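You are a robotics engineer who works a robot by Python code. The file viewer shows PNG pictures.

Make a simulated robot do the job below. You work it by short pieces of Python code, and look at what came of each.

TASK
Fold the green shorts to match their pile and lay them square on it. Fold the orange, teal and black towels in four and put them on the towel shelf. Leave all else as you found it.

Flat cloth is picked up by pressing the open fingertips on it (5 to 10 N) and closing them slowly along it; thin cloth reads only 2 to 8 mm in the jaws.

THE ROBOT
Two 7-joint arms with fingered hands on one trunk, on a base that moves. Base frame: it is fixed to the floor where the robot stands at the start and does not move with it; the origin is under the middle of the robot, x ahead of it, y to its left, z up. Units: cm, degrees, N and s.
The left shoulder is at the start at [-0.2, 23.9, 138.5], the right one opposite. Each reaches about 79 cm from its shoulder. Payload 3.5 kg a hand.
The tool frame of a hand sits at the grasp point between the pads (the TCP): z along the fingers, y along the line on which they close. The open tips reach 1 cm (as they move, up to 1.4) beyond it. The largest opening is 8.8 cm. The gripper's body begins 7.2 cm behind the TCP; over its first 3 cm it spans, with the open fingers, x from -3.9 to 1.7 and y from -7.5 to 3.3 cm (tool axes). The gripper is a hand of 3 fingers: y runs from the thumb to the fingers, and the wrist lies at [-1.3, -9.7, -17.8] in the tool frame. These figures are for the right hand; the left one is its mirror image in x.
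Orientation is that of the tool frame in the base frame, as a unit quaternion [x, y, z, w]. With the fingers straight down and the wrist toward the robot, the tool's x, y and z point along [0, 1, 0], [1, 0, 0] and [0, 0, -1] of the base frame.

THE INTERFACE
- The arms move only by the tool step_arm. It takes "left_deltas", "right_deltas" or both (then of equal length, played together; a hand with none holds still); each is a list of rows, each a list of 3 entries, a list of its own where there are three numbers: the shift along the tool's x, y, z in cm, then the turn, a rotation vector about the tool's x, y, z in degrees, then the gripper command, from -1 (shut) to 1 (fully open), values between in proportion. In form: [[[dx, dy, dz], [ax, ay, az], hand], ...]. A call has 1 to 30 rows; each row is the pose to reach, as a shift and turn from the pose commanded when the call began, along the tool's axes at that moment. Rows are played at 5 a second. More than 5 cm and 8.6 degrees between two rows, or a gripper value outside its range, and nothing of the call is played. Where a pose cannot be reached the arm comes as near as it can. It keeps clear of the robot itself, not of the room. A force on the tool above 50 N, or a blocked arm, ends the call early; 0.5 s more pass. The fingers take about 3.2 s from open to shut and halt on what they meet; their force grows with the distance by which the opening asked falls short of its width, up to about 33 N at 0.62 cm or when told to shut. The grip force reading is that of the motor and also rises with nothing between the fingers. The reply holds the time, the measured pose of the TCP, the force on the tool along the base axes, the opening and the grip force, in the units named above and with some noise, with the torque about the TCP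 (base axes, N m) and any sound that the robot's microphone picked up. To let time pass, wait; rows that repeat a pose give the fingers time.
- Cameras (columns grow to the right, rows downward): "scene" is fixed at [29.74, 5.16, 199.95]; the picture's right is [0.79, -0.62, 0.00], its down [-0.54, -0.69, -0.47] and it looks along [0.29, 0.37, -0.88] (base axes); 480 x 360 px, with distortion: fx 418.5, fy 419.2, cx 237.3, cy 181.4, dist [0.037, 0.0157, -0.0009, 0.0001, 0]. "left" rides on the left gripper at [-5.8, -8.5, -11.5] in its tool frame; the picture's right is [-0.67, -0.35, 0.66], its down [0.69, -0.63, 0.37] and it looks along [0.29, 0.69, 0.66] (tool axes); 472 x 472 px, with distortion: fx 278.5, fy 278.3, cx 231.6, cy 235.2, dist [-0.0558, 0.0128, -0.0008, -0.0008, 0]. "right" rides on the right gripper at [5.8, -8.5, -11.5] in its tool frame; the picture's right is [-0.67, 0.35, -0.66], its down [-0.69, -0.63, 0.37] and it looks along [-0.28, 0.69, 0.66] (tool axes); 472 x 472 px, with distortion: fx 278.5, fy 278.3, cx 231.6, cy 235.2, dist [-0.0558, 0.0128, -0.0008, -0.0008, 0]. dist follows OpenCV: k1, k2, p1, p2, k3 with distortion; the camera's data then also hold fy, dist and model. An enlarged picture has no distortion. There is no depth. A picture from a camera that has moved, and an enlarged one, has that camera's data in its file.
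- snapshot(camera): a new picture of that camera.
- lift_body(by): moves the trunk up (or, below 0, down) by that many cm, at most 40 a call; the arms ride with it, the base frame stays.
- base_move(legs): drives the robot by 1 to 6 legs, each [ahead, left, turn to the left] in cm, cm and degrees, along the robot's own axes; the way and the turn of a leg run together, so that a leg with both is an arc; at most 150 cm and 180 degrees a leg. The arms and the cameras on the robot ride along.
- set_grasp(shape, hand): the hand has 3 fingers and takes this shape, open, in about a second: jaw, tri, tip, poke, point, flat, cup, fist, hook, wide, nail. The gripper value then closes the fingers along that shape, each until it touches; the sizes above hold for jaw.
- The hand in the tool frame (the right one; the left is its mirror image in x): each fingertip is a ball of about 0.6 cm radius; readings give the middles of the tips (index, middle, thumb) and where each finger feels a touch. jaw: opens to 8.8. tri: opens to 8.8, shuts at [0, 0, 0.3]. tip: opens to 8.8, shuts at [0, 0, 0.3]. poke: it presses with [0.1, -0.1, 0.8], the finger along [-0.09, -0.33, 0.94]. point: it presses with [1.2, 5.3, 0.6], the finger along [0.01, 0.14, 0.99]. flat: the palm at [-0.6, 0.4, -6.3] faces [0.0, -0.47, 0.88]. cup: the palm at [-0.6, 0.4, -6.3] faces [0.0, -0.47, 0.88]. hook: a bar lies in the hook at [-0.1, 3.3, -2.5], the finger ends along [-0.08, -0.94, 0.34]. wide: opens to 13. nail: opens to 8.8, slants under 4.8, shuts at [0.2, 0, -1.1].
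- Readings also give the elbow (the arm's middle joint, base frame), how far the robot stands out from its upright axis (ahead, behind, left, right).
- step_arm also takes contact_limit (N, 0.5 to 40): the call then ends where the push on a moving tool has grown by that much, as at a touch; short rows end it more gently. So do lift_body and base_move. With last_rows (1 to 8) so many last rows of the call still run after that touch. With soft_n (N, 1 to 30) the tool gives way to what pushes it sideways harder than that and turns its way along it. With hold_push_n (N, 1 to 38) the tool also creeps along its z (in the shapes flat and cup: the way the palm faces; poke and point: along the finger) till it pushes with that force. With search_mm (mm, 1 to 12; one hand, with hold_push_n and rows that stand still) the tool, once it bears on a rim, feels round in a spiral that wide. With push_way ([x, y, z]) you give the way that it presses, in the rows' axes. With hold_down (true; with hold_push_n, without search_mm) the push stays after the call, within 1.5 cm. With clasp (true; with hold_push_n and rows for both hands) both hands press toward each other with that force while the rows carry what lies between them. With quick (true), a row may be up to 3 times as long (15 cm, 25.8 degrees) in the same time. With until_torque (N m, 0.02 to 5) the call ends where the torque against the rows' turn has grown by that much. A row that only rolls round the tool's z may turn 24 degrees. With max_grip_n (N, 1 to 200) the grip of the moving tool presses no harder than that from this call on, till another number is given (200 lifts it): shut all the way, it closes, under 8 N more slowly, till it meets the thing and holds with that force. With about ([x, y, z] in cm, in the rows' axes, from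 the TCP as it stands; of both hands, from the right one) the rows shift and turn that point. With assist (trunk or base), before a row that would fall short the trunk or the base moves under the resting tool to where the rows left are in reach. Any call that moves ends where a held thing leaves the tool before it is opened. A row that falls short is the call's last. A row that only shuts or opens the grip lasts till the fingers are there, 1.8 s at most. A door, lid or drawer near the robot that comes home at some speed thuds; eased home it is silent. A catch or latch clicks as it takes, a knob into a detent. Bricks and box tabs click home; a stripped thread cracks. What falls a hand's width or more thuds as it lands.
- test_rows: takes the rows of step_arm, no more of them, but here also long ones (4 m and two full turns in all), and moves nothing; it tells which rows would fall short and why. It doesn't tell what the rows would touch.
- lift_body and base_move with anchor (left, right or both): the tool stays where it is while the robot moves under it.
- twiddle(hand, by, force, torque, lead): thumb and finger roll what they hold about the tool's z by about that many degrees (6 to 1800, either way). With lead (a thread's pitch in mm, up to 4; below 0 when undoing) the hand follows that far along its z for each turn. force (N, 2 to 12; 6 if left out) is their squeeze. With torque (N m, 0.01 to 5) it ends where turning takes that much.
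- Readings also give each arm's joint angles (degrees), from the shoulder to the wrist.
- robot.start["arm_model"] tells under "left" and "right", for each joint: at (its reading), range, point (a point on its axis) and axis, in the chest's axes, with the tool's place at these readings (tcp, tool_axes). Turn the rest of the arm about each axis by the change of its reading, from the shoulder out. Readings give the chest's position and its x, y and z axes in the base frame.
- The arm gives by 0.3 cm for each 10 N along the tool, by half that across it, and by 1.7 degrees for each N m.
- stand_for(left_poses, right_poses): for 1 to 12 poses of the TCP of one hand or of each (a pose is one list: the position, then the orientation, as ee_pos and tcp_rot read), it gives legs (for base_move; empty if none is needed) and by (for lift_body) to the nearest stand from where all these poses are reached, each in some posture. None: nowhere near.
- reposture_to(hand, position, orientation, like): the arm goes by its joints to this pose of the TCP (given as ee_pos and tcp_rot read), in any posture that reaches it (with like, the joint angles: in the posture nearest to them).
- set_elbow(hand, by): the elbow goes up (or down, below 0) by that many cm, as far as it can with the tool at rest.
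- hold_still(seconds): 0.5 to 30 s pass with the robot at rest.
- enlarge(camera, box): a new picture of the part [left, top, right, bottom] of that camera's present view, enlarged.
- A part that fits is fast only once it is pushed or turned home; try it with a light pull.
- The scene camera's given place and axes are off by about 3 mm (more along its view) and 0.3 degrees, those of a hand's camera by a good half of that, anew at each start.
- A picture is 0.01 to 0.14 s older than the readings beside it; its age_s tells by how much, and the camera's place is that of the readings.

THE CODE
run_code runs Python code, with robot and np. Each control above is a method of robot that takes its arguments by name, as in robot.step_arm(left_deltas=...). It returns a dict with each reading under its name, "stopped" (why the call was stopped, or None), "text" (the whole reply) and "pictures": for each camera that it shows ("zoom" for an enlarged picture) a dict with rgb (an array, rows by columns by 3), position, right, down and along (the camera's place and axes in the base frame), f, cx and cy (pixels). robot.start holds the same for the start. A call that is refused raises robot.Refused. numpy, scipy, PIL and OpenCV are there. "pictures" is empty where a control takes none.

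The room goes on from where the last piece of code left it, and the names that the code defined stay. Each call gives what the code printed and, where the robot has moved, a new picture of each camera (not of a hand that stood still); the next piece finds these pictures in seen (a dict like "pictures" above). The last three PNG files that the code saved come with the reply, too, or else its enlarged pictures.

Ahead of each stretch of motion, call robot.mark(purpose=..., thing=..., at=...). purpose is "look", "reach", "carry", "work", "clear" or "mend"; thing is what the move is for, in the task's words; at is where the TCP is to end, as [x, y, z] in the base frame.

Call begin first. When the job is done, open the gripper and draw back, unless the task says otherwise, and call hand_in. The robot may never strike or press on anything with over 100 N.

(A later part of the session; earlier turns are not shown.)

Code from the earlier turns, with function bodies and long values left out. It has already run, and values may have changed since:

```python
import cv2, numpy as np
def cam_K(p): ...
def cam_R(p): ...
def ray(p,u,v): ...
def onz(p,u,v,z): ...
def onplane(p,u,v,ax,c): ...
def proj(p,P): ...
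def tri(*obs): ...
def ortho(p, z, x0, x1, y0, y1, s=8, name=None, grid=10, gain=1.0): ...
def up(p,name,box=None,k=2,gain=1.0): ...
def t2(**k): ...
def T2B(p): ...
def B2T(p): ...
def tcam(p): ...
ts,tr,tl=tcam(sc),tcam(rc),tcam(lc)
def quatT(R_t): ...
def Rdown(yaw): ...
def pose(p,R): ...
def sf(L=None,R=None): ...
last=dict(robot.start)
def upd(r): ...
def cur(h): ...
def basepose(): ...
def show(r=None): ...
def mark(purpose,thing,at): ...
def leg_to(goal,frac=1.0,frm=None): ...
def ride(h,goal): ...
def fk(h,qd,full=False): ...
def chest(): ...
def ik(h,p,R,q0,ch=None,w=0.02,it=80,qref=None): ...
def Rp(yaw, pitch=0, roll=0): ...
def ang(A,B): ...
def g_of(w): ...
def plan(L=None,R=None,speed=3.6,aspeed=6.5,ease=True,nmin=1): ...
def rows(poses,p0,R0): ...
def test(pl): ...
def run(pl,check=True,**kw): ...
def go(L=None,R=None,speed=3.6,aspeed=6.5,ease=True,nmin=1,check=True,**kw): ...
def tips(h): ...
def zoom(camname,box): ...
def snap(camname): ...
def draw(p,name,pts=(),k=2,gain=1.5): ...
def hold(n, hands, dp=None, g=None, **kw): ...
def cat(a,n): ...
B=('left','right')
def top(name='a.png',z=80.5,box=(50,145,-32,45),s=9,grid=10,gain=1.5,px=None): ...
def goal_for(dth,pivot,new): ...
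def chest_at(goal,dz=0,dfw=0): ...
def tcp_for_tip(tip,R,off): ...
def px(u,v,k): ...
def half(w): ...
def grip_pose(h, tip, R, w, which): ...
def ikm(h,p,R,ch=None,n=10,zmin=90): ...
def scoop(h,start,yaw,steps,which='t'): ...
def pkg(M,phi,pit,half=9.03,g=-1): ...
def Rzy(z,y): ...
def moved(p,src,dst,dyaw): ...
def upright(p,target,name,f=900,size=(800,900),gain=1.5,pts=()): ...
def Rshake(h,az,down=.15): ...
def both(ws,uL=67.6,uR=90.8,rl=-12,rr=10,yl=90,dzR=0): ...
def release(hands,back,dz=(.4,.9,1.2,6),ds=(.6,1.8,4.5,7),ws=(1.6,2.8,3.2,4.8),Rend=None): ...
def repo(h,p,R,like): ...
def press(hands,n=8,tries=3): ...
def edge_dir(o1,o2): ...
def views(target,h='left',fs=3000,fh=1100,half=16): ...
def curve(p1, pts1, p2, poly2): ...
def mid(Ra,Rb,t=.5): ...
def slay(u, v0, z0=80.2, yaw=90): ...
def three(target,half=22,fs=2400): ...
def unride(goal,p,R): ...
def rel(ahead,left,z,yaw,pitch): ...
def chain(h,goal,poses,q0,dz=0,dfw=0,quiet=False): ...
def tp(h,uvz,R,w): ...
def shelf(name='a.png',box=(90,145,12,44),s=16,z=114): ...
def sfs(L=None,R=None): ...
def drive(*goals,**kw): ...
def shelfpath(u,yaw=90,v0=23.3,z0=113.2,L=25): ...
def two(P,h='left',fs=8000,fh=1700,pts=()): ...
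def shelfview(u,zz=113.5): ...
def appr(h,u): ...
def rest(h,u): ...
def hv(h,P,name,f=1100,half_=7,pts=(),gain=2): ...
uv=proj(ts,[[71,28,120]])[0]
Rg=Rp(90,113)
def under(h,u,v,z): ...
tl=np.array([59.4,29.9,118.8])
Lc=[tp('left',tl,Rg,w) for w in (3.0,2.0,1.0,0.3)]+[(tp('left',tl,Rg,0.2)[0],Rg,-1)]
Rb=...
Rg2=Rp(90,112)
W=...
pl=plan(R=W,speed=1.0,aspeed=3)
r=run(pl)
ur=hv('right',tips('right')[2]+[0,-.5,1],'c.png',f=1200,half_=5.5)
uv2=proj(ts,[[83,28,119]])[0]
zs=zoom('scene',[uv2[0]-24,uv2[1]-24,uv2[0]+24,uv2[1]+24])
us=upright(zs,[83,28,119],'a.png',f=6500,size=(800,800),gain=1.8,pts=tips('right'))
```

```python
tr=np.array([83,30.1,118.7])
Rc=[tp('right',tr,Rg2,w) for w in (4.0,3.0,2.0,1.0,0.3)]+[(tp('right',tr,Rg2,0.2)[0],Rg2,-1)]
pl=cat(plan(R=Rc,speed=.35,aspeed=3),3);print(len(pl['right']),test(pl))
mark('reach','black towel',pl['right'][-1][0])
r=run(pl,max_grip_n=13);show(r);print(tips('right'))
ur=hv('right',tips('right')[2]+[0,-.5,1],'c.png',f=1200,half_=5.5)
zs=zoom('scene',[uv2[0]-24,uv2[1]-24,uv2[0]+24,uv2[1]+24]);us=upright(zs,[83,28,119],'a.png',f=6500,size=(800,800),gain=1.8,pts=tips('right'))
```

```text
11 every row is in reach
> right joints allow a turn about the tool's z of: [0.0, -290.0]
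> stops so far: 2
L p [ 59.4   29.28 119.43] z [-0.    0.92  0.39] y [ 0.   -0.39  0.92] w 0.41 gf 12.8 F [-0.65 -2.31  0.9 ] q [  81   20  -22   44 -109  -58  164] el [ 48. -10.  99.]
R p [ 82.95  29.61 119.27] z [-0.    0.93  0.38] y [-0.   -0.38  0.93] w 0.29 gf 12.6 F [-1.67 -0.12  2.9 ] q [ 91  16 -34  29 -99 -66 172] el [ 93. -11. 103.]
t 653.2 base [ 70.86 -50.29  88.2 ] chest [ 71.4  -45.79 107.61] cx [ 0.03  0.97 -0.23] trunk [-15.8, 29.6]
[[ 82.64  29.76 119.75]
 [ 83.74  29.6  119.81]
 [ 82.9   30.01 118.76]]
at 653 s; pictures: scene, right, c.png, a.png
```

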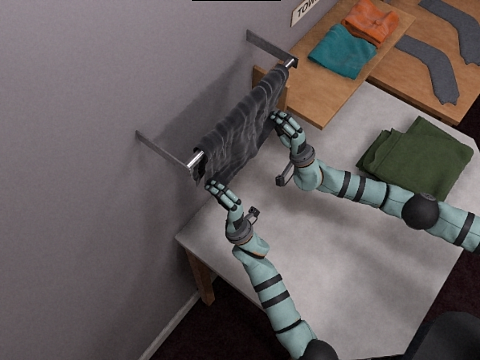

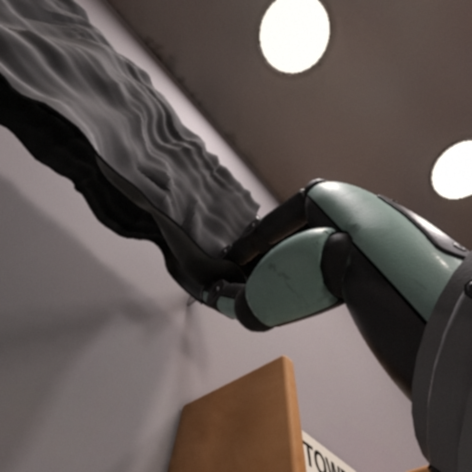

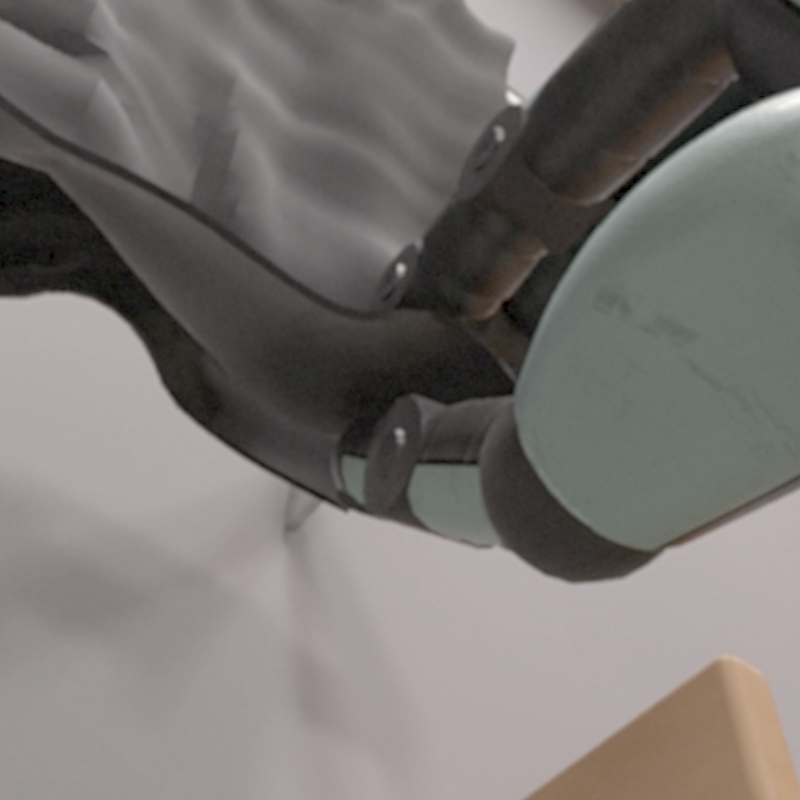

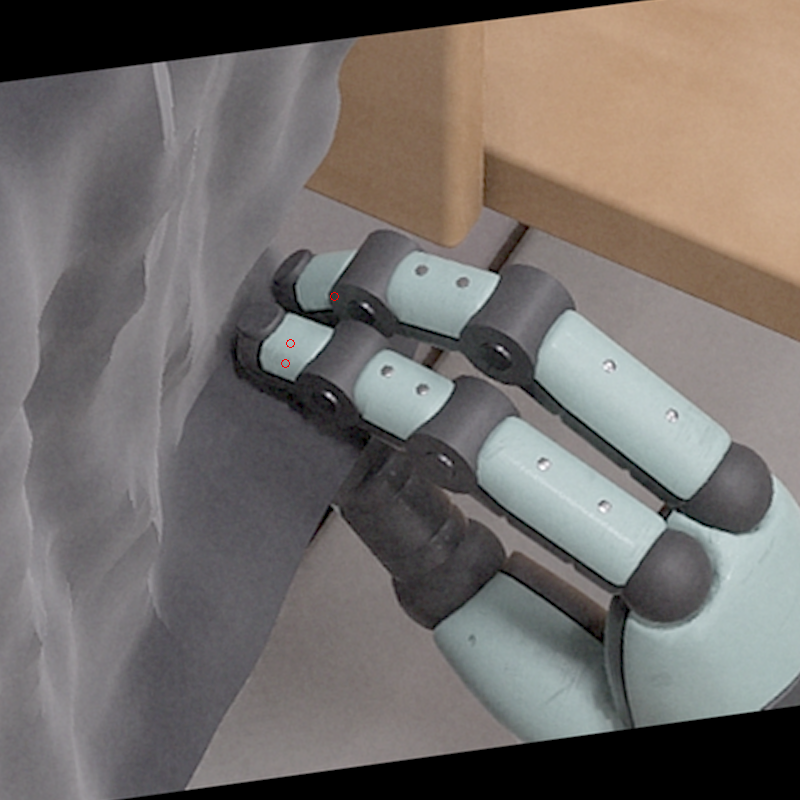

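```python
path=[(24,122,102),(16,127,88),(8,130,70),(1,129,50),(-3,125,35)]
Lp=[([59.4-i*.6,v,z],Rp(90,p)) for i,(v,z,p) in enumerate(path)];Rr=[([83.1-i*.5,v,z],Rp(90,p)) for i,(v,z,p) in enumerate(path)]
pl=plan(L=Lp,R=Rr,speed=2.2,aspeed=5);print(len(pl['left']),test(pl))
for h in B:
    chain(h,basepose(),[a[:2] for a in pl[h][1::2]],last[h+'_joint angles'])
```

```text
20 right hand would fall short: row 18, 19, 20 (row 18: the arm would meet the robot's body; short by 1.4 cm and 4.0 degrees; another posture of the arm reaches the last pose; with assist the robot looks for a place from which the rows are in reach)
   [ 59.4  26.9 120.5] [  74.   21.  -17.   64. -103.  -43.  143.] 0.0 0.0 el [ 46. -11.  96.]
   [ 59.4  23.3 122.4] [ 69.  22. -14.  83. -73. -35. 104.] 0.0 0.0 el [ 45. -12.  94.]
   [ 59.1  19.7 124.8] [ 74.  39. -30.  97. -32. -56.  95.] 0.0 0.0 el [ 38. -12.  99.]
   [ 58.8  16.  127. ] [ 80.  48. -34. 108.  -8. -71.  91.] 0.0 0.0 el [ 35. -12. 103.]
   [ 58.5  12.  128.9] [ 85.  52. -30. 116.  16. -86.  86.] 0.0 0.0 el [ 34. -12. 107.]
   [ 58.2   8.  130. ] [  88.   48.  -22.  121.   36. -104.   81.] 0.0 0.0 el [ 36. -11. 108.]
   [ 57.9   4.4 129.7] [  90.   36.  -10.  124.   52. -129.   79.] 0.0 0.0 el [ 41.  -9. 107.]
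   [ 57.6   1.2 129.1] [  98.   -2.   15.  124.   36. -149.   51.] 0.0 0.0 el [ 60. -11. 105.]
   [ 57.3  -1.6 127. ] [ 110.  -20.   32.  126.   13. -149.   29.] 0.0 0.0 el [ 69. -16. 109.]
   [ 57.  -3. 125.] [ 112.  -21.   34.  127.   14. -158.   32.] 1.1 1.7 el [ 69. -17. 110.]
   [ 83.1  27.1 120.4] [ 81.  21. -30.  56. -92. -52. 147.] 0.0 0.0 el [ 97. -12.  99.]
   [ 83.1  23.3 122.4] [ 77.  27. -29.  78. -65. -46. 116.] 0.0 0.0 el [101. -13.  98.]
   [ 82.9  19.7 124.8] [ 82.  38. -39.  92. -32. -60. 103.] 0.0 0.0 el [105. -13. 102.]
   [ 82.6  16.  127. ] [ 87.  45. -43. 103.  -9. -73.  98.] 0.0 0.0 el [108. -13. 106.]
   [ 82.4  12.  128.9] [ 93.  48. -41. 111.  15. -86.  93.] 0.0 0.0 el [108. -13. 109.]
   [ 82.1   8.  130. ] [  96.   46.  -34.  116.   35. -103.   89.] 0.0 0.0 el [107. -13. 111.]
   [ 81.9   4.4 129.7] [  96.   35.  -21.  119.   50. -125.   86.] 0.0 0.0 el [102. -11. 109.]
   [ 81.6   1.2 129.1] [  97.    4.    1.  119.   45. -149.   69.] 0.0 0.0 el [ 88. -11. 106.]
   [ 81.3  -1.6 127. ] [ 105.  -21.   19.  120.   19. -150.   44.] 0.0 0.0 el [ 76. -17. 106.]
   [ 81.1  -3.  125. ] [ 106.  -21.   21.  121.   25. -162.   52.] 2.0 3.1 el [ 76. -17. 107.]
at 653 s; pictures: scene
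```

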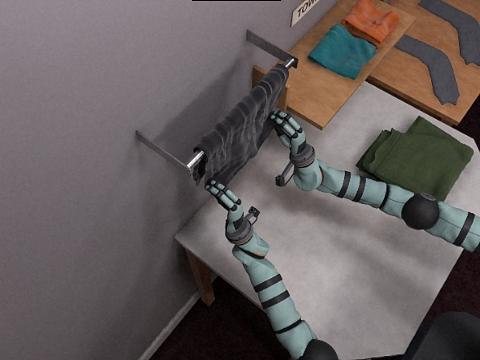

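```python
path=[(24,121,102),(17,123,88)]
Lp=[([59.3-i*.1,v,z],Rp(90,p)) for i,(v,z,p) in enumerate(path)];Rr=[([83.1+i*.1,v,z],Rp(90,p)) for i,(v,z,p) in enumerate(path)]
mark('carry','black towel',Lp[-1][0])
r=go(L=Lp,R=Rr,speed=2.0,aspeed=5);show(r)
us,lc,rc=three([71,24,124],half=20,fs=2000)
```

```text
> left joints allow a turn about the tool's z of: [350.0, -50.0]
> right joints allow a turn about the tool's z of: [70.0, -120.0]
> stops so far: 2
L p [ 59.15  16.97 122.93] z [-0.    1.   -0.02] y [-0.    0.02  1.  ] w 0.41 gf 13.0 F [ 0.22 -1.69  0.1 ] q [ 64  17  -7 106 -23 -46  53] el [ 46. -14.  91.]
R p [ 83.3   16.71 123.08] z [ 0.    1.   -0.04] y [0.   0.04 1.  ] w 0.29 gf 13.4 F [-1.22  0.49  1.3 ] q [ 70  26 -20 103 -23 -55  72] el [102. -14.  95.]
t 655.9 base [ 70.86 -50.29  88.2 ] chest [ 71.42 -45.87 107.59] cx [ 0.03  0.97 -0.23] trunk [-15.8, 29.6]
at 656 s; pictures: scene, right, left, a.png, b.png, c.png
```

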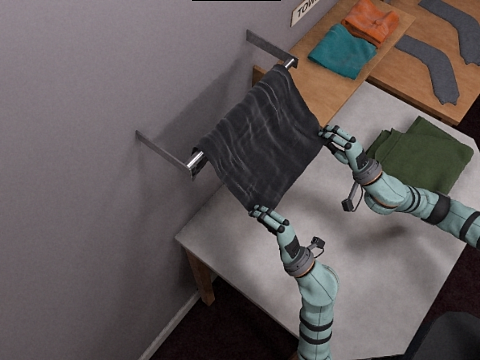

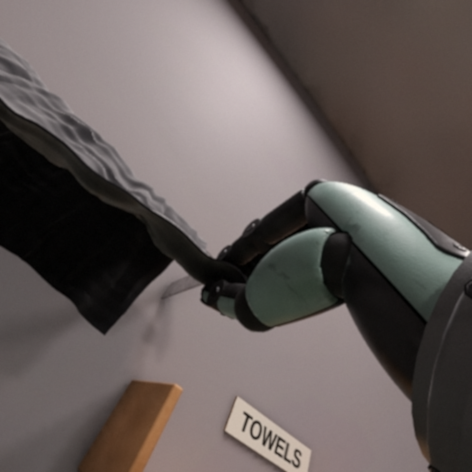

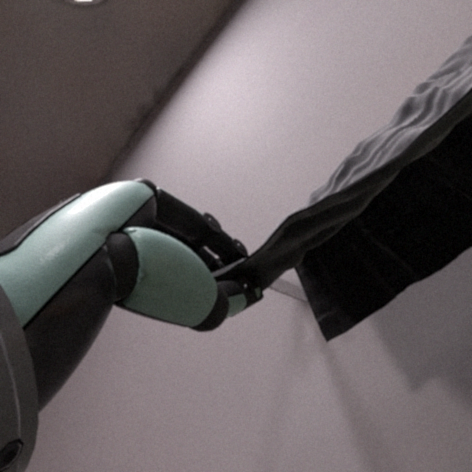

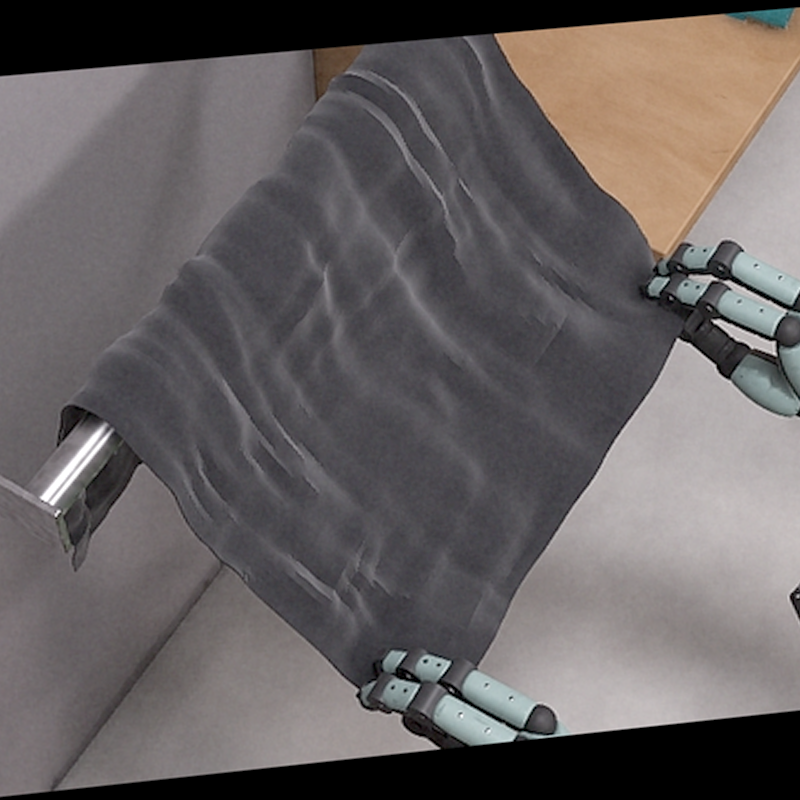

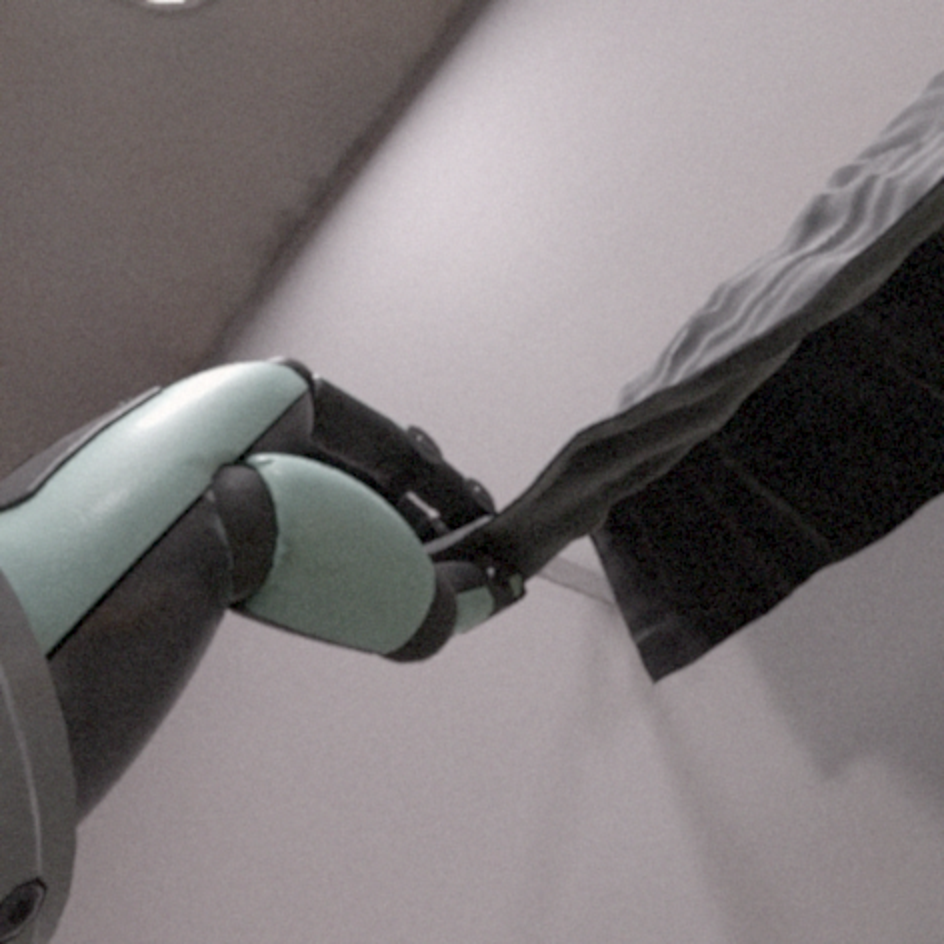

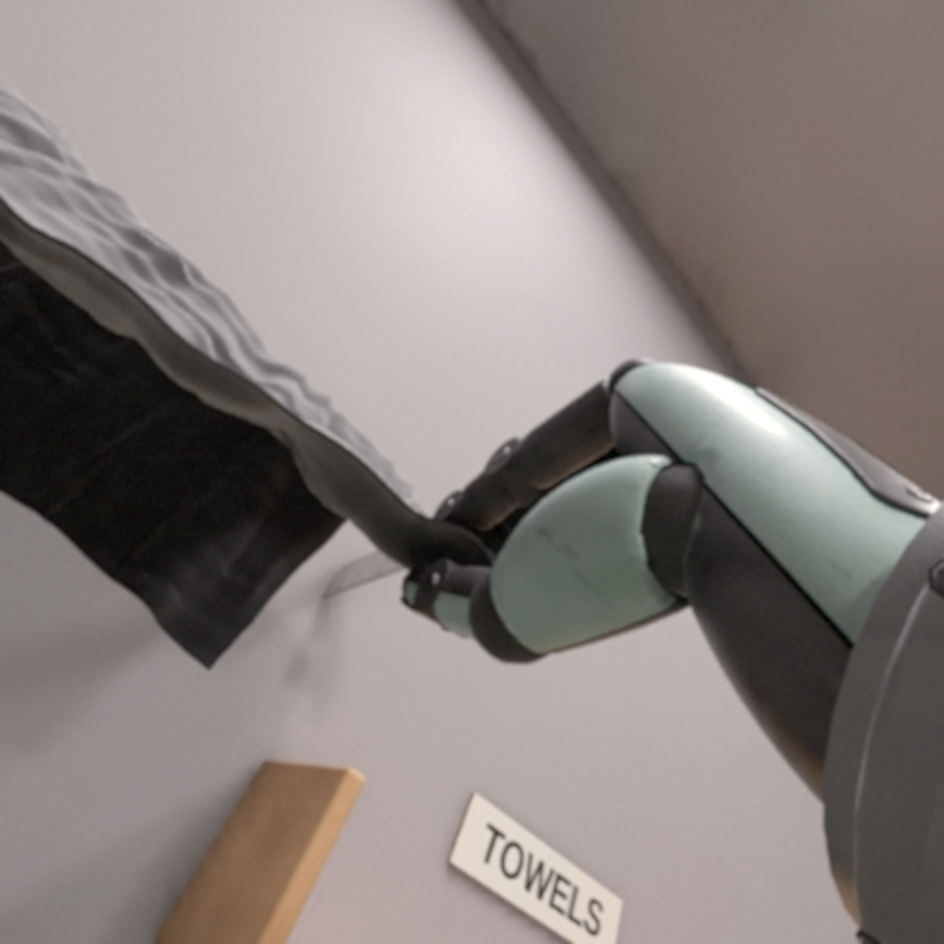

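```python
r=upd(robot.lift_body(by=16,anchor='both'));show(r)
path=[(10,126,72),(3,126,54),(-2,122.5,38),(-5,117.5,27)]
du=[-.3,-1.2,-3.5,-6.2]
Lp=[([59.2+d,v,z],Rp(90,p)) for d,(v,z,p) in zip(du,path)];Rr=[([83.4+d,v,z],Rp(90,p)) for d,(v,z,p) in zip(du,path)]
pl=plan(L=Lp,R=Rr,speed=2.0,aspeed=5);print(len(pl['left']),test(pl))
for h in B:
    chain(h,basepose(),[a[:2] for a in pl[h][1::3]]+[([53 if h=='left' else 77.2,v,z],Rp(90,p)) for v,z,p in ((-6,111,25),(0,107,25),(8,99,30),(17,91,33),(0,86,33),(-4,82.5,36))],last[h+'_joint angles'])
```

```text
L p [ 59.15  17.02 122.8 ] z [-0.    1.   -0.03] y [0.01 0.03 1.  ] w 0.41 gf 13.0 F [ 0.28 -2.32  1.6 ] q [ 40   5  -7  87 -90 -22 102] el [ 48. -26. 102.]
R p [ 83.3   16.72 122.92] z [ 0.    1.   -0.04] y [0.   0.04 1.  ] w 0.29 gf 13.2 F [-0.69  0.57  1.9 ] q [ 48  18 -29  84 -68 -44 111] el [101. -24. 106.]
t 659.0 base [ 70.86 -50.29  88.2 ] chest [ 71.25 -51.34 124.12] cx [ 0.03  1.   -0.06] trunk [-31.8, 13.6]
15 every row is in reach
   [ 59.1  14.6 124.4] [ 38.   5.  -7.  98. -51. -26.  64.] 0.0 0.0 el [ 48. -26. 101.]
   [ 58.8   8.9 126. ] [ 39.  12. -12. 117. -11. -60.  49.] 0.0 0.1 el [ 45. -26. 102.]
   [ 58.    2.9 126. ] [ 42.   5.  -7. 131.  12. -95.  43.] 0.0 0.0 el [ 49. -25. 102.]
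   [ 55.8  -1.9 122.6] [  43.  -16.    6.  138.   19. -119.   30.] 0.0 0.0 el [ 59. -27. 103.]
   [ 53.3  -4.8 118.1] [  42.  -21.   13.  142.   26. -132.   28.] 0.2 0.4 el [ 61. -29. 103.]
   [ 53  -6 111] [  24.  -17.    6.  142.   25. -120.   28.] 0.9 1.6 el [ 57. -35.  98.]
   [ 53   0 107] [  22.    1.   -1.  130.   26. -104.   39.] 0.0 0.0 el [ 48. -34.  96.]
   [53  8 99] [ 21.  12.  -8. 107.  12. -69.  40.] 0.0 0.0 el [ 43. -34.  97.]
   [53 17 91] [ 35.  22. -25.  73.  -5. -41.  63.] 0.0 0.0 el [ 40. -27. 102.]
   [53  0 86] [  5.  24. -27. 104. -18. -48.  69.] 0.0 0.0 el [ 37. -42.  96.]
   [53.  -4.  82.5] [ -3.  21. -27. 103. -37. -38.  78.] 0.0 0.0 el [ 38. -47.  95.]
   [ 83.3  14.5 124.5] [ 46.  19. -26.  94. -48. -45.  90.] 0.0 0.0 el [101. -24. 105.]
   [ 83.    8.9 126. ] [ 46.  20. -25. 113. -11. -66.  67.] 0.0 0.0 el [102. -25. 105.]
   [ 82.2   2.9 126. ] [ 48.  12. -19. 125.  13. -98.  59.] 0.0 0.0 el [ 98. -24. 105.]
   [ 80.   -1.9 122.6] [  47.   -4.  -16.  129.   21. -123.   58.] 0.0 0.0 el [ 90. -26. 104.]
   [ 77.5  -4.8 118.1] [  41.  -15.  -19.  129.   18. -131.   58.] 0.0 0.0 el [ 85. -29. 102.]
   [ 77.2  -6.  111. ] [  29.  -10.  -27.  130.   14. -122.   59.] 0.0 0.0 el [ 88. -33.  98.]
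   [ 77.2   0.  107. ] [  32.   -2.  -25.  117.   14. -107.   61.] 0.0 0.0 el [ 92. -31.  99.]
   [77.2  8.  99. ] [ 36.   9. -32.  95.   2. -77.  68.] 0.0 0.0 el [ 97. -29. 100.]
   [77.2 17.  91. ] [ 48.   6. -37.  57. -16. -47.  80.] 0.0 0.0 el [ 94. -25. 104.]
   [77.2  0.  86. ] [ 18.  11. -43.  93. -25. -62.  82.] 0.0 0.0 el [ 99. -38.  96.]
   [77.2 -4.  82.5] [ 11.  11. -47.  92. -40. -58.  92.] 0.0 0.0 el [ 99. -42.  95.]
at 659 s; pictures: scene, left
```

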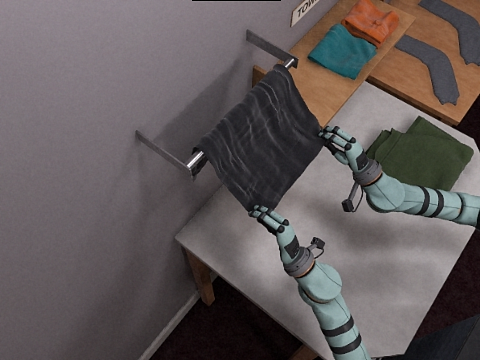

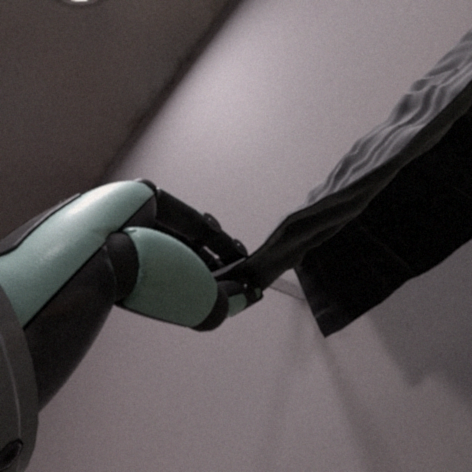

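```python
path=[(10,126,72),(3,125.5,55),(-1.5,122,40),(-2.5,116.5,27)]
du=[0,-.3,-2.0,-5.8]
Lp=[([59.2+d,v,z],Rp(90,p)) for d,(v,z,p) in zip(du,path)];Rr=[([83.4+d,v,z],Rp(90,p)) for d,(v,z,p) in zip(du,path)]
mark('carry','black towel',Lp[-1][0])
r=go(L=Lp,R=Rr,speed=1.8,aspeed=4);show(r)
us,lc,rc=three([65,-2,102],half=22,fs=2200)
```

```text
> left joints allow a turn about the tool's z of: [320.0, -60.0]
> right joints allow a turn about the tool's z of: [40.0, -330.0]
> stops so far: 2
L p [ 53.38  -2.53 116.53] z [ 0.01  0.45 -0.89] y [0.   0.89 0.45] w 0.32 gf 12.7 F [-0.31 -1.78  1.5 ] q [  37   14   -3  137   51 -135   68] el [ 44. -26. 102.]
R p [ 77.6   -2.51 116.65] z [-0.    0.46 -0.89] y [0.   0.89 0.46] w 0.29 gf 12.8 F [-0.37  0.6   1.1 ] q [  50    9  -28  125   44 -138   89] el [ 96. -24. 106.]
t 663.1 base [ 70.86 -50.29  88.2 ] chest [ 71.2  -51.48 124.3 ] cx [ 0.03  1.   -0.05] trunk [-31.8, 13.6]
at 666 s; pictures: scene, right, left, a.png, b.png, c.png
```

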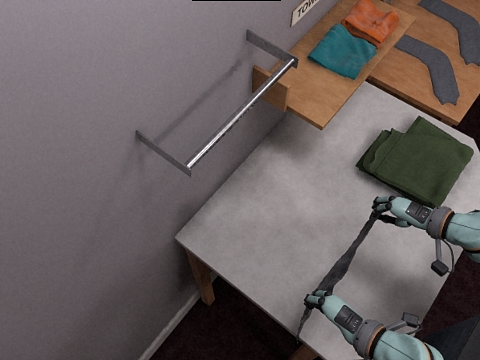

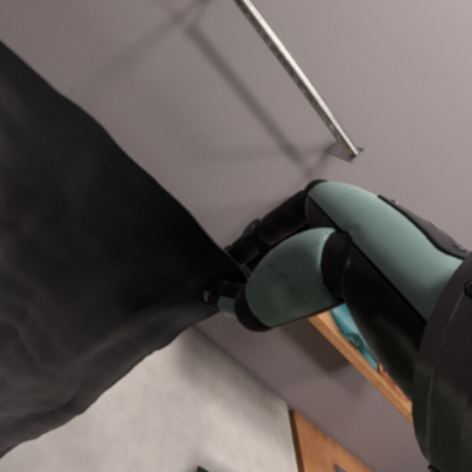

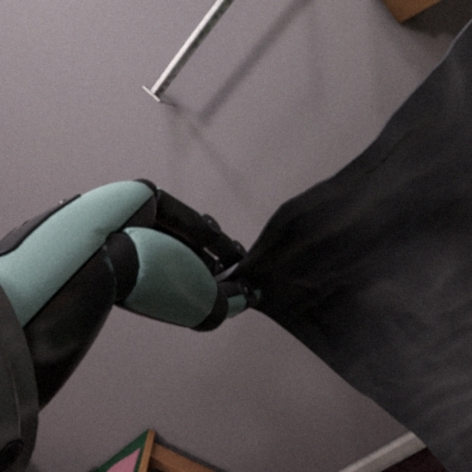

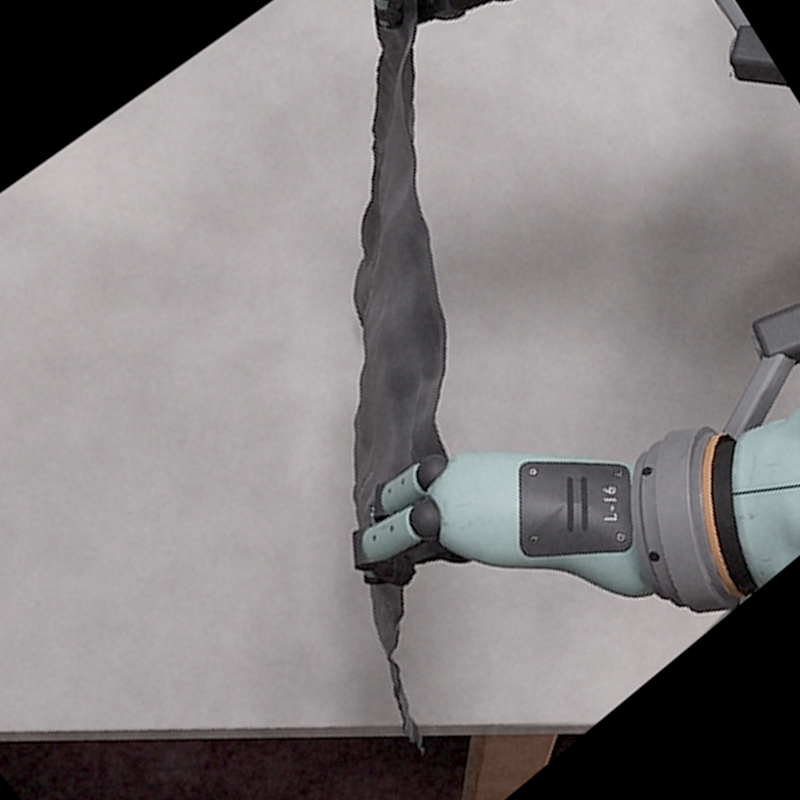

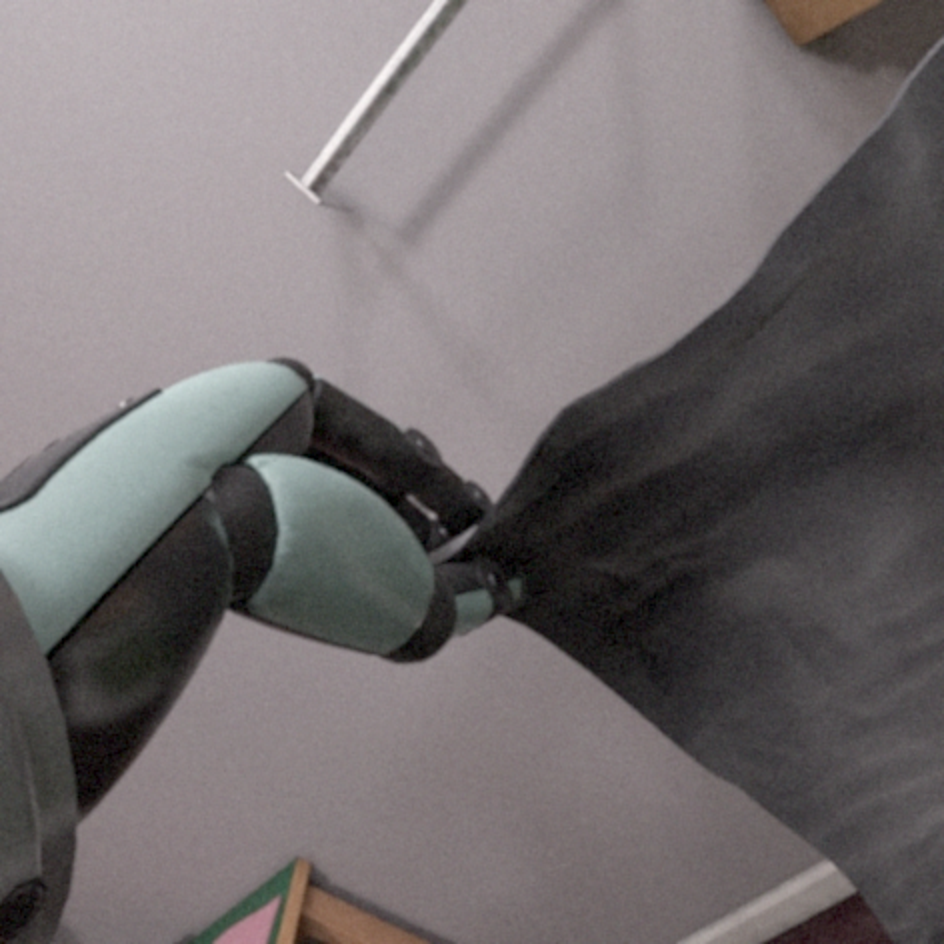

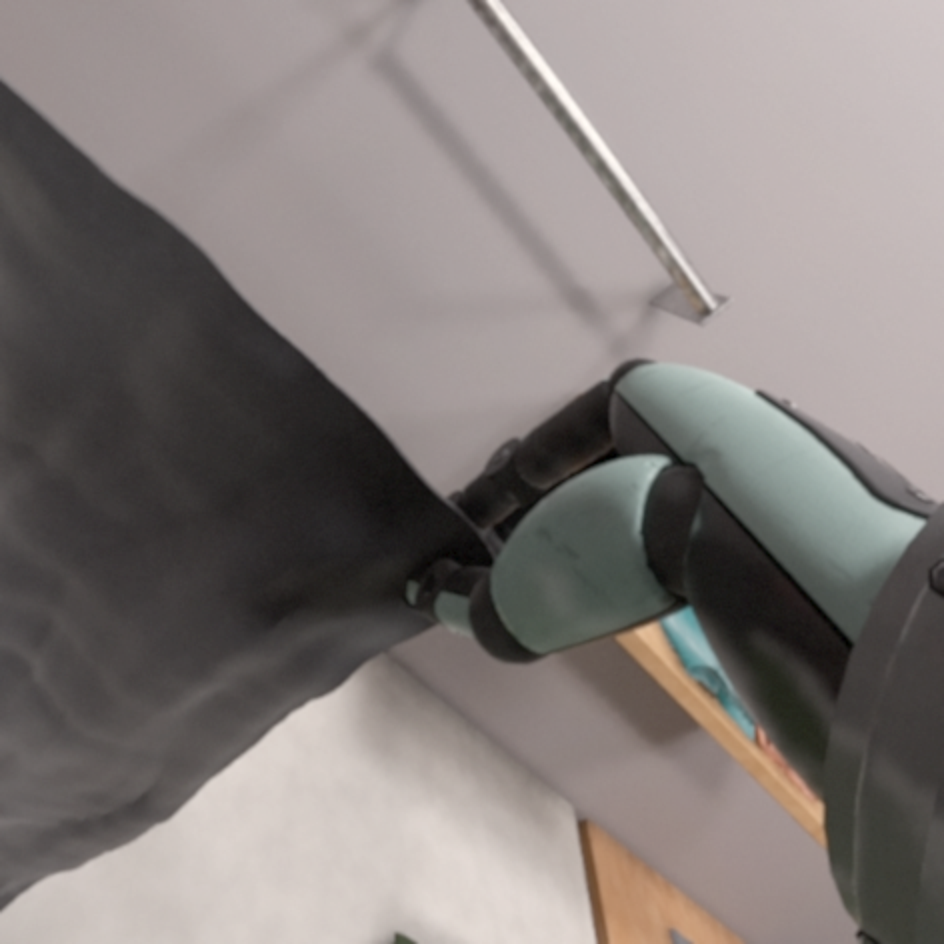

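```python
print([onz(us,422,752,z).round(1) for z in (83,85,87,89,91)])
print([onz(us,440,400,z).round(1) for z in (85,100,116)])
for a in [(520,622),(700,765),(830,860),(885,940)]: print(a,onplane(lc,*px(*a,2),1,-2.2).round(1))
for a in [(430,628),(300,705),(165,820),(0,910)]: print(a,onplane(rc,*px(*a,2),1,-2.2).round(1))
print('top edge',[onplane(lc,*px(*a,2),1,-3).round(1) for a in [(495,505),(565,408),(740,290),(940,45)]])
```

```text
[array([51.8, -3.1, 83. ]), array([51.4, -3.1, 85. ]), array([51.1, -3. , 87. ]), array([50.7, -3. , 89. ]), array([50.3, -3. , 91. ])]
[array([71. , -4.3, 85. ]), array([ 65.7,  -3.9, 100. ]), array([ 60. ,  -3.6, 116. ])]
(520, 622) [ 52.6  -2.2 114.6]
(700, 765) [ 52.3  -2.2 105.5]
(830, 860) [52.4 -2.2 96.8]
(885, 940) [50.8 -2.2 89.5]
(430, 628) [ 78.9  -2.2 115. ]
(300, 705) [ 78.4  -2.2 109.7]
(165, 820) [ 78.9  -2.2 101.4]
(0, 910) [77.8 -2.2 90.5]
top edge [array([ 55.1,  -3. , 118.1]), array([ 58. ,  -3. , 118.6]), array([ 62.5,  -3. , 117.7]), array([ 68. ,  -3. , 118.5])]
at 666 s; pictures: none, as the robot has not moved
```

```python
path=[(-3,113.5,25),(2.5,111.0,25),(8.5,106.6,27),(14.5,100,30),(18,94,32)]
Lp=[([52.2,v,z],Rp(90,p)) for v,z,p in path];Rr=[([76.4,v,z],Rp(90,p)) for v,z,p in path]
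pl=plan(L=Lp,R=Rr,speed=1.9);print(test(pl))
mark('work','black towel',Lp[-1][0])
r=run(pl);show(r)
p=top('a.png',80.5,box=(42,90,-16,28),s=18,grid=5,gain=1.8)
```

```text
every row is in reach
> left joints allow a turn about the tool's z of: [40.0, -110.0]
> right joints allow a turn about the tool's z of: [50.0, -80.0]
> stops so far: 2
L p [52.01 18.07 94.06] z [-0.    0.53 -0.85] y [-0.01  0.85  0.53] w 0.32 gf 12.9 F [-0.47 -2.46  2.9 ] q [ 37  22 -21  74   3 -45  55] el [ 40. -26. 102.]
R p [76.35 18.28 93.92] z [ 0.    0.52 -0.85] y [-0.    0.85  0.52] w 0.29 gf 13.0 F [-0.28 -0.76  0.6 ] q [ 59  14 -56  56   1 -54  92] el [ 96. -21. 109.]
t 671.5 base [ 70.86 -50.29  88.2 ] chest [ 71.16 -51.37 124.31] cx [ 0.03  1.   -0.05] trunk [-31.8, 13.6]
at 671 s; pictures: scene, right, left, a.png
```

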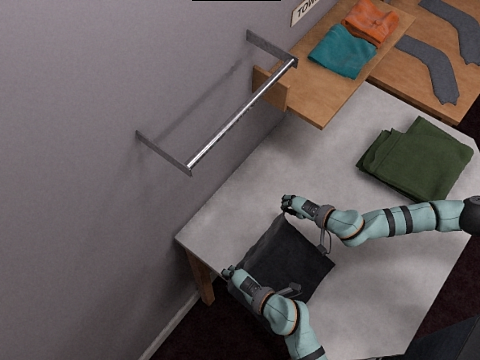

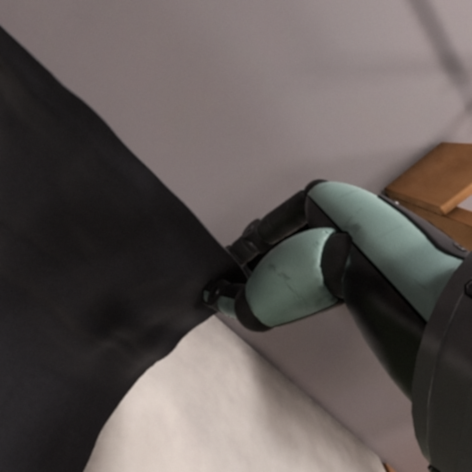

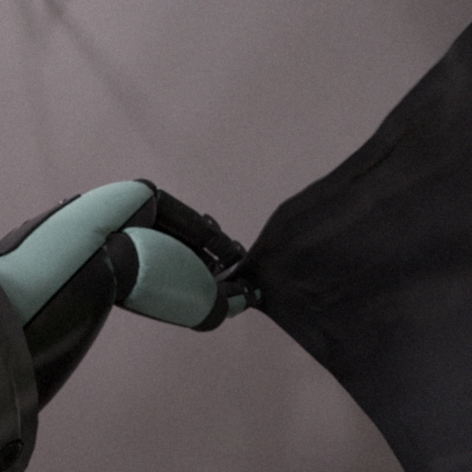

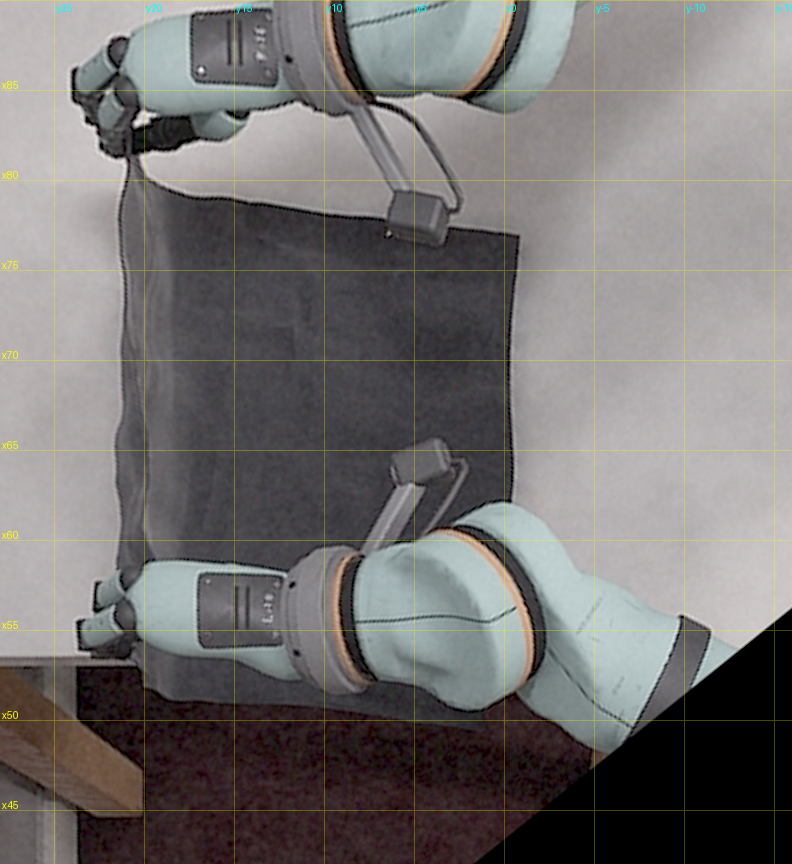

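```python
path=[(15.5,92.6,31,.2),(10.7,90.3,31,.5),(4.8,86.2,33,.9),(1.8,82.5,36,1)]
Lp=[([52.1-.7*k,v+.25*k,z],Rp(90,p)) for v,z,p,k in path];Rr=[([76.4-.8*k,v-.2*k,z],Rp(90,p)) for v,z,p,k in path]
pl=plan(L=Lp,R=Rr,speed=1.7);print(test(pl))
mark('work','black towel',Lp[-1][0])
r=run(pl);show(r)
p=top('a.png',80.5,box=(42,90,-16,28),s=18,grid=5,gain=1.8)
lc=snap('left');draw(lc,'b.png',gain=2.2);rc=snap('right');draw(rc,'c.png',gain=2.2,pts=[[77,-.8,80.4]])
```

```text
every row is in reach
> left joints allow a turn about the tool's z of: [300.0, -30.0]
> right joints allow a turn about the tool's z of: [50.0, -230.0]
> stops so far: 2
L p [51.33  2.07 82.44] z [-0.    0.59 -0.81] y [0.01 0.81 0.59] w 0.32 gf 13.0 F [-0.28 -2.09  1.2 ] q [  4  16 -19  92 -30 -30  64] el [ 40. -43.  95.]
R p [75.63  1.62 82.38] z [ 0.    0.59 -0.81] y [-0.    0.81  0.59] w 0.29 gf 12.8 F [-0.76  0.28  0.5 ] q [ 33  16 -64  80 -24 -70 113] el [100. -32.  99.]
t 674.7 base [ 70.86 -50.29  88.2 ] chest [ 71.18 -51.54 124.33] cx [ 0.03  1.   -0.05] trunk [-31.8, 13.6]
at 675 s; pictures: scene, right, left, a.png, b.png, c.png
```

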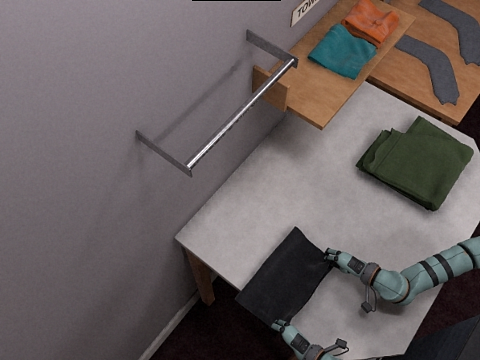

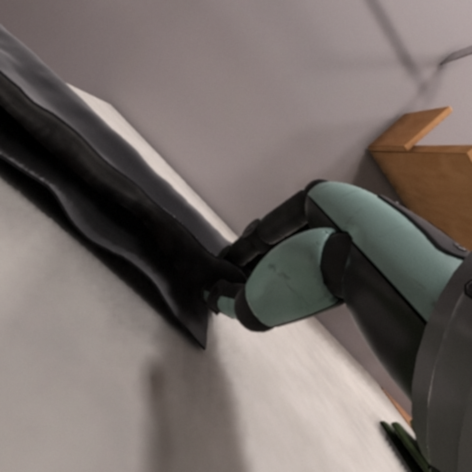

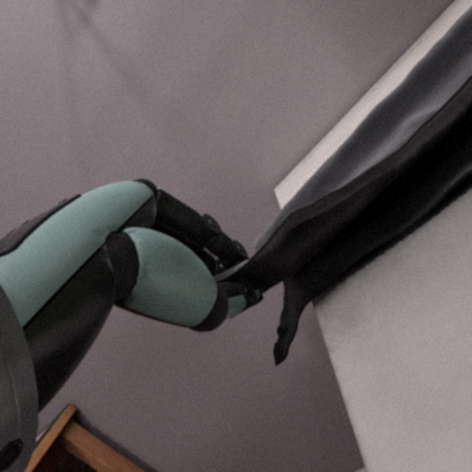

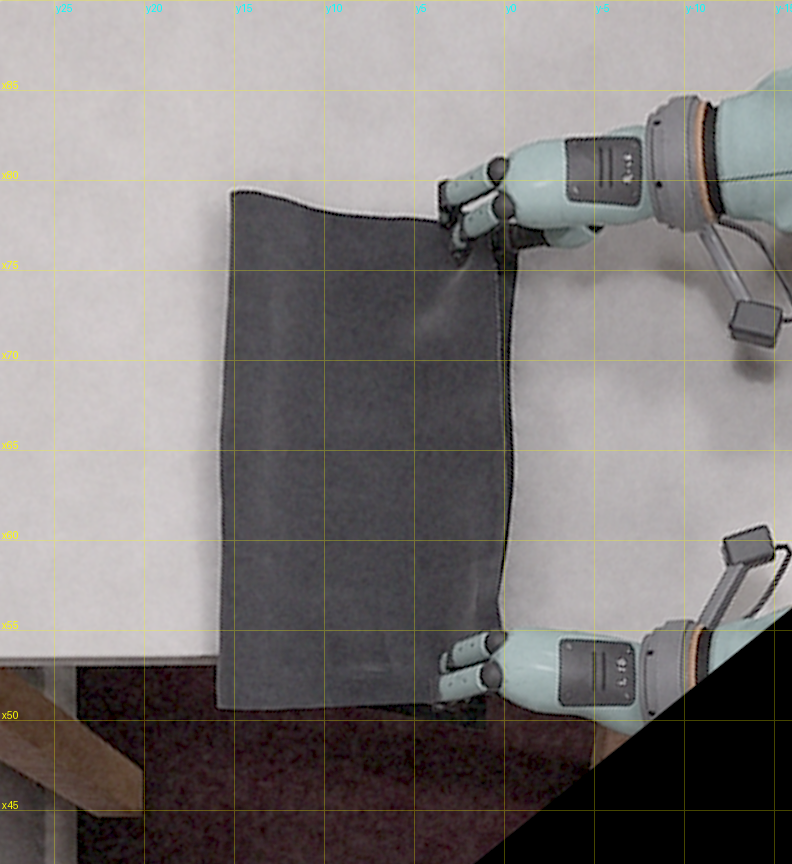

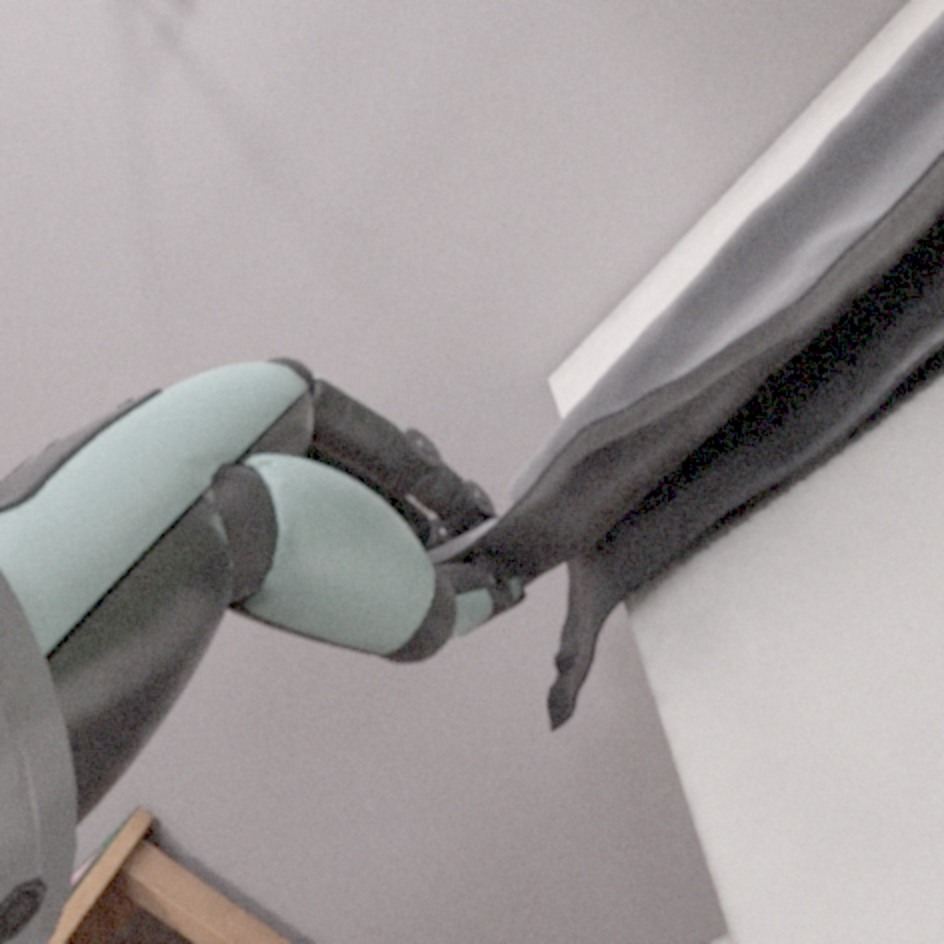

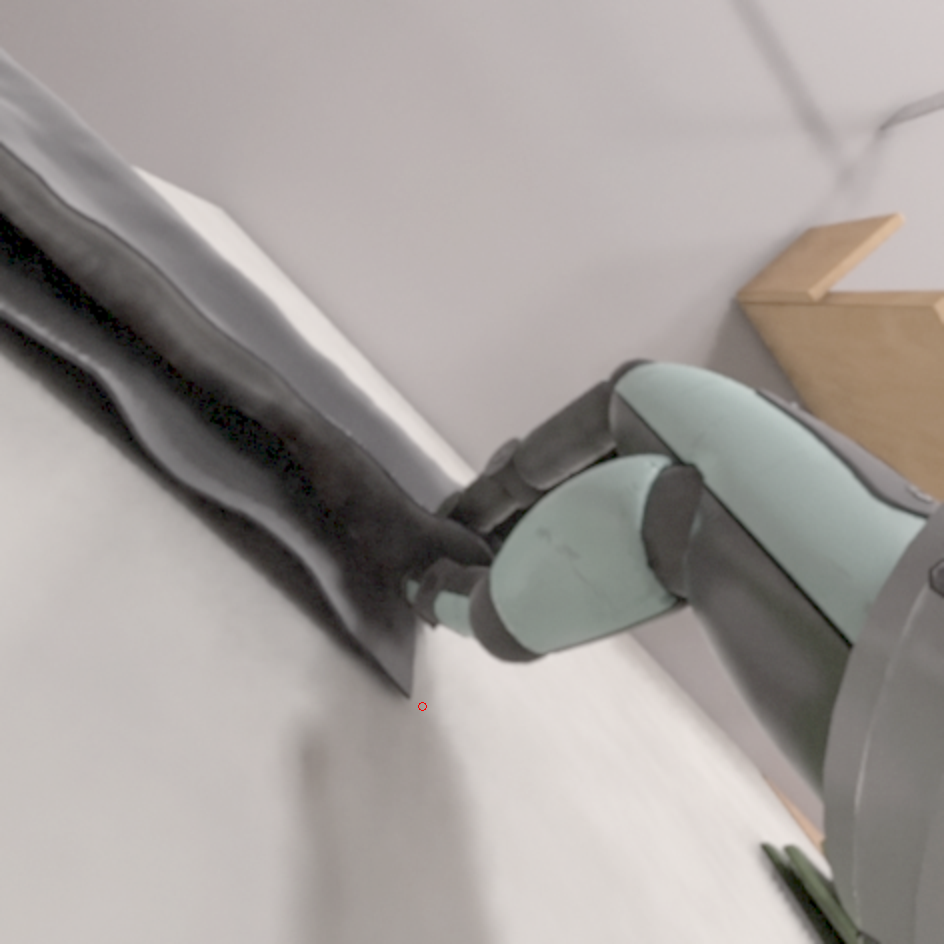

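```python
pl=release(B,[0,-1,0]);print(test(pl))
mark('clear','black towel',pl['left'][-1][0])
r=run(pl);show(r)
p=top('a.png',80.5,box=(42,90,-16,28),s=18,grid=5,gain=1.8)
lc=snap('left');draw(lc,'b.png',gain=2.2);rc=snap('right');draw(rc,'c.png',gain=2.2)
```

```text
every row is in reach
> left joints allow a turn about the tool's z of: [140.0, -30.0]
> right joints allow a turn about the tool's z of: [50.0, -180.0]
> stops so far: 2
L p [51.34 -4.98 88.46] z [-0.    0.59 -0.81] y [0.01 0.81 0.59] w 4.61 gf 0.0 F [-0.15 -1.51  1.  ] q [ -6  21 -22 116 -19 -44  60] el [ 37. -49.  96.]
R p [75.68 -5.27 88.38] z [ 0.    0.59 -0.81] y [-0.    0.81  0.59] w 4.7 gf 0.0 F [-0.39  0.09  0.6 ] q [ 24  21 -62 104 -19 -83 103] el [103. -36.  98.]
t 677.1 base [ 70.86 -50.29  88.2 ] chest [ 71.18 -51.57 124.24] cx [ 0.03  1.   -0.05] trunk [-31.8, 13.6]
at 677 s; pictures: scene, right, left, a.png, b.png, c.png
```

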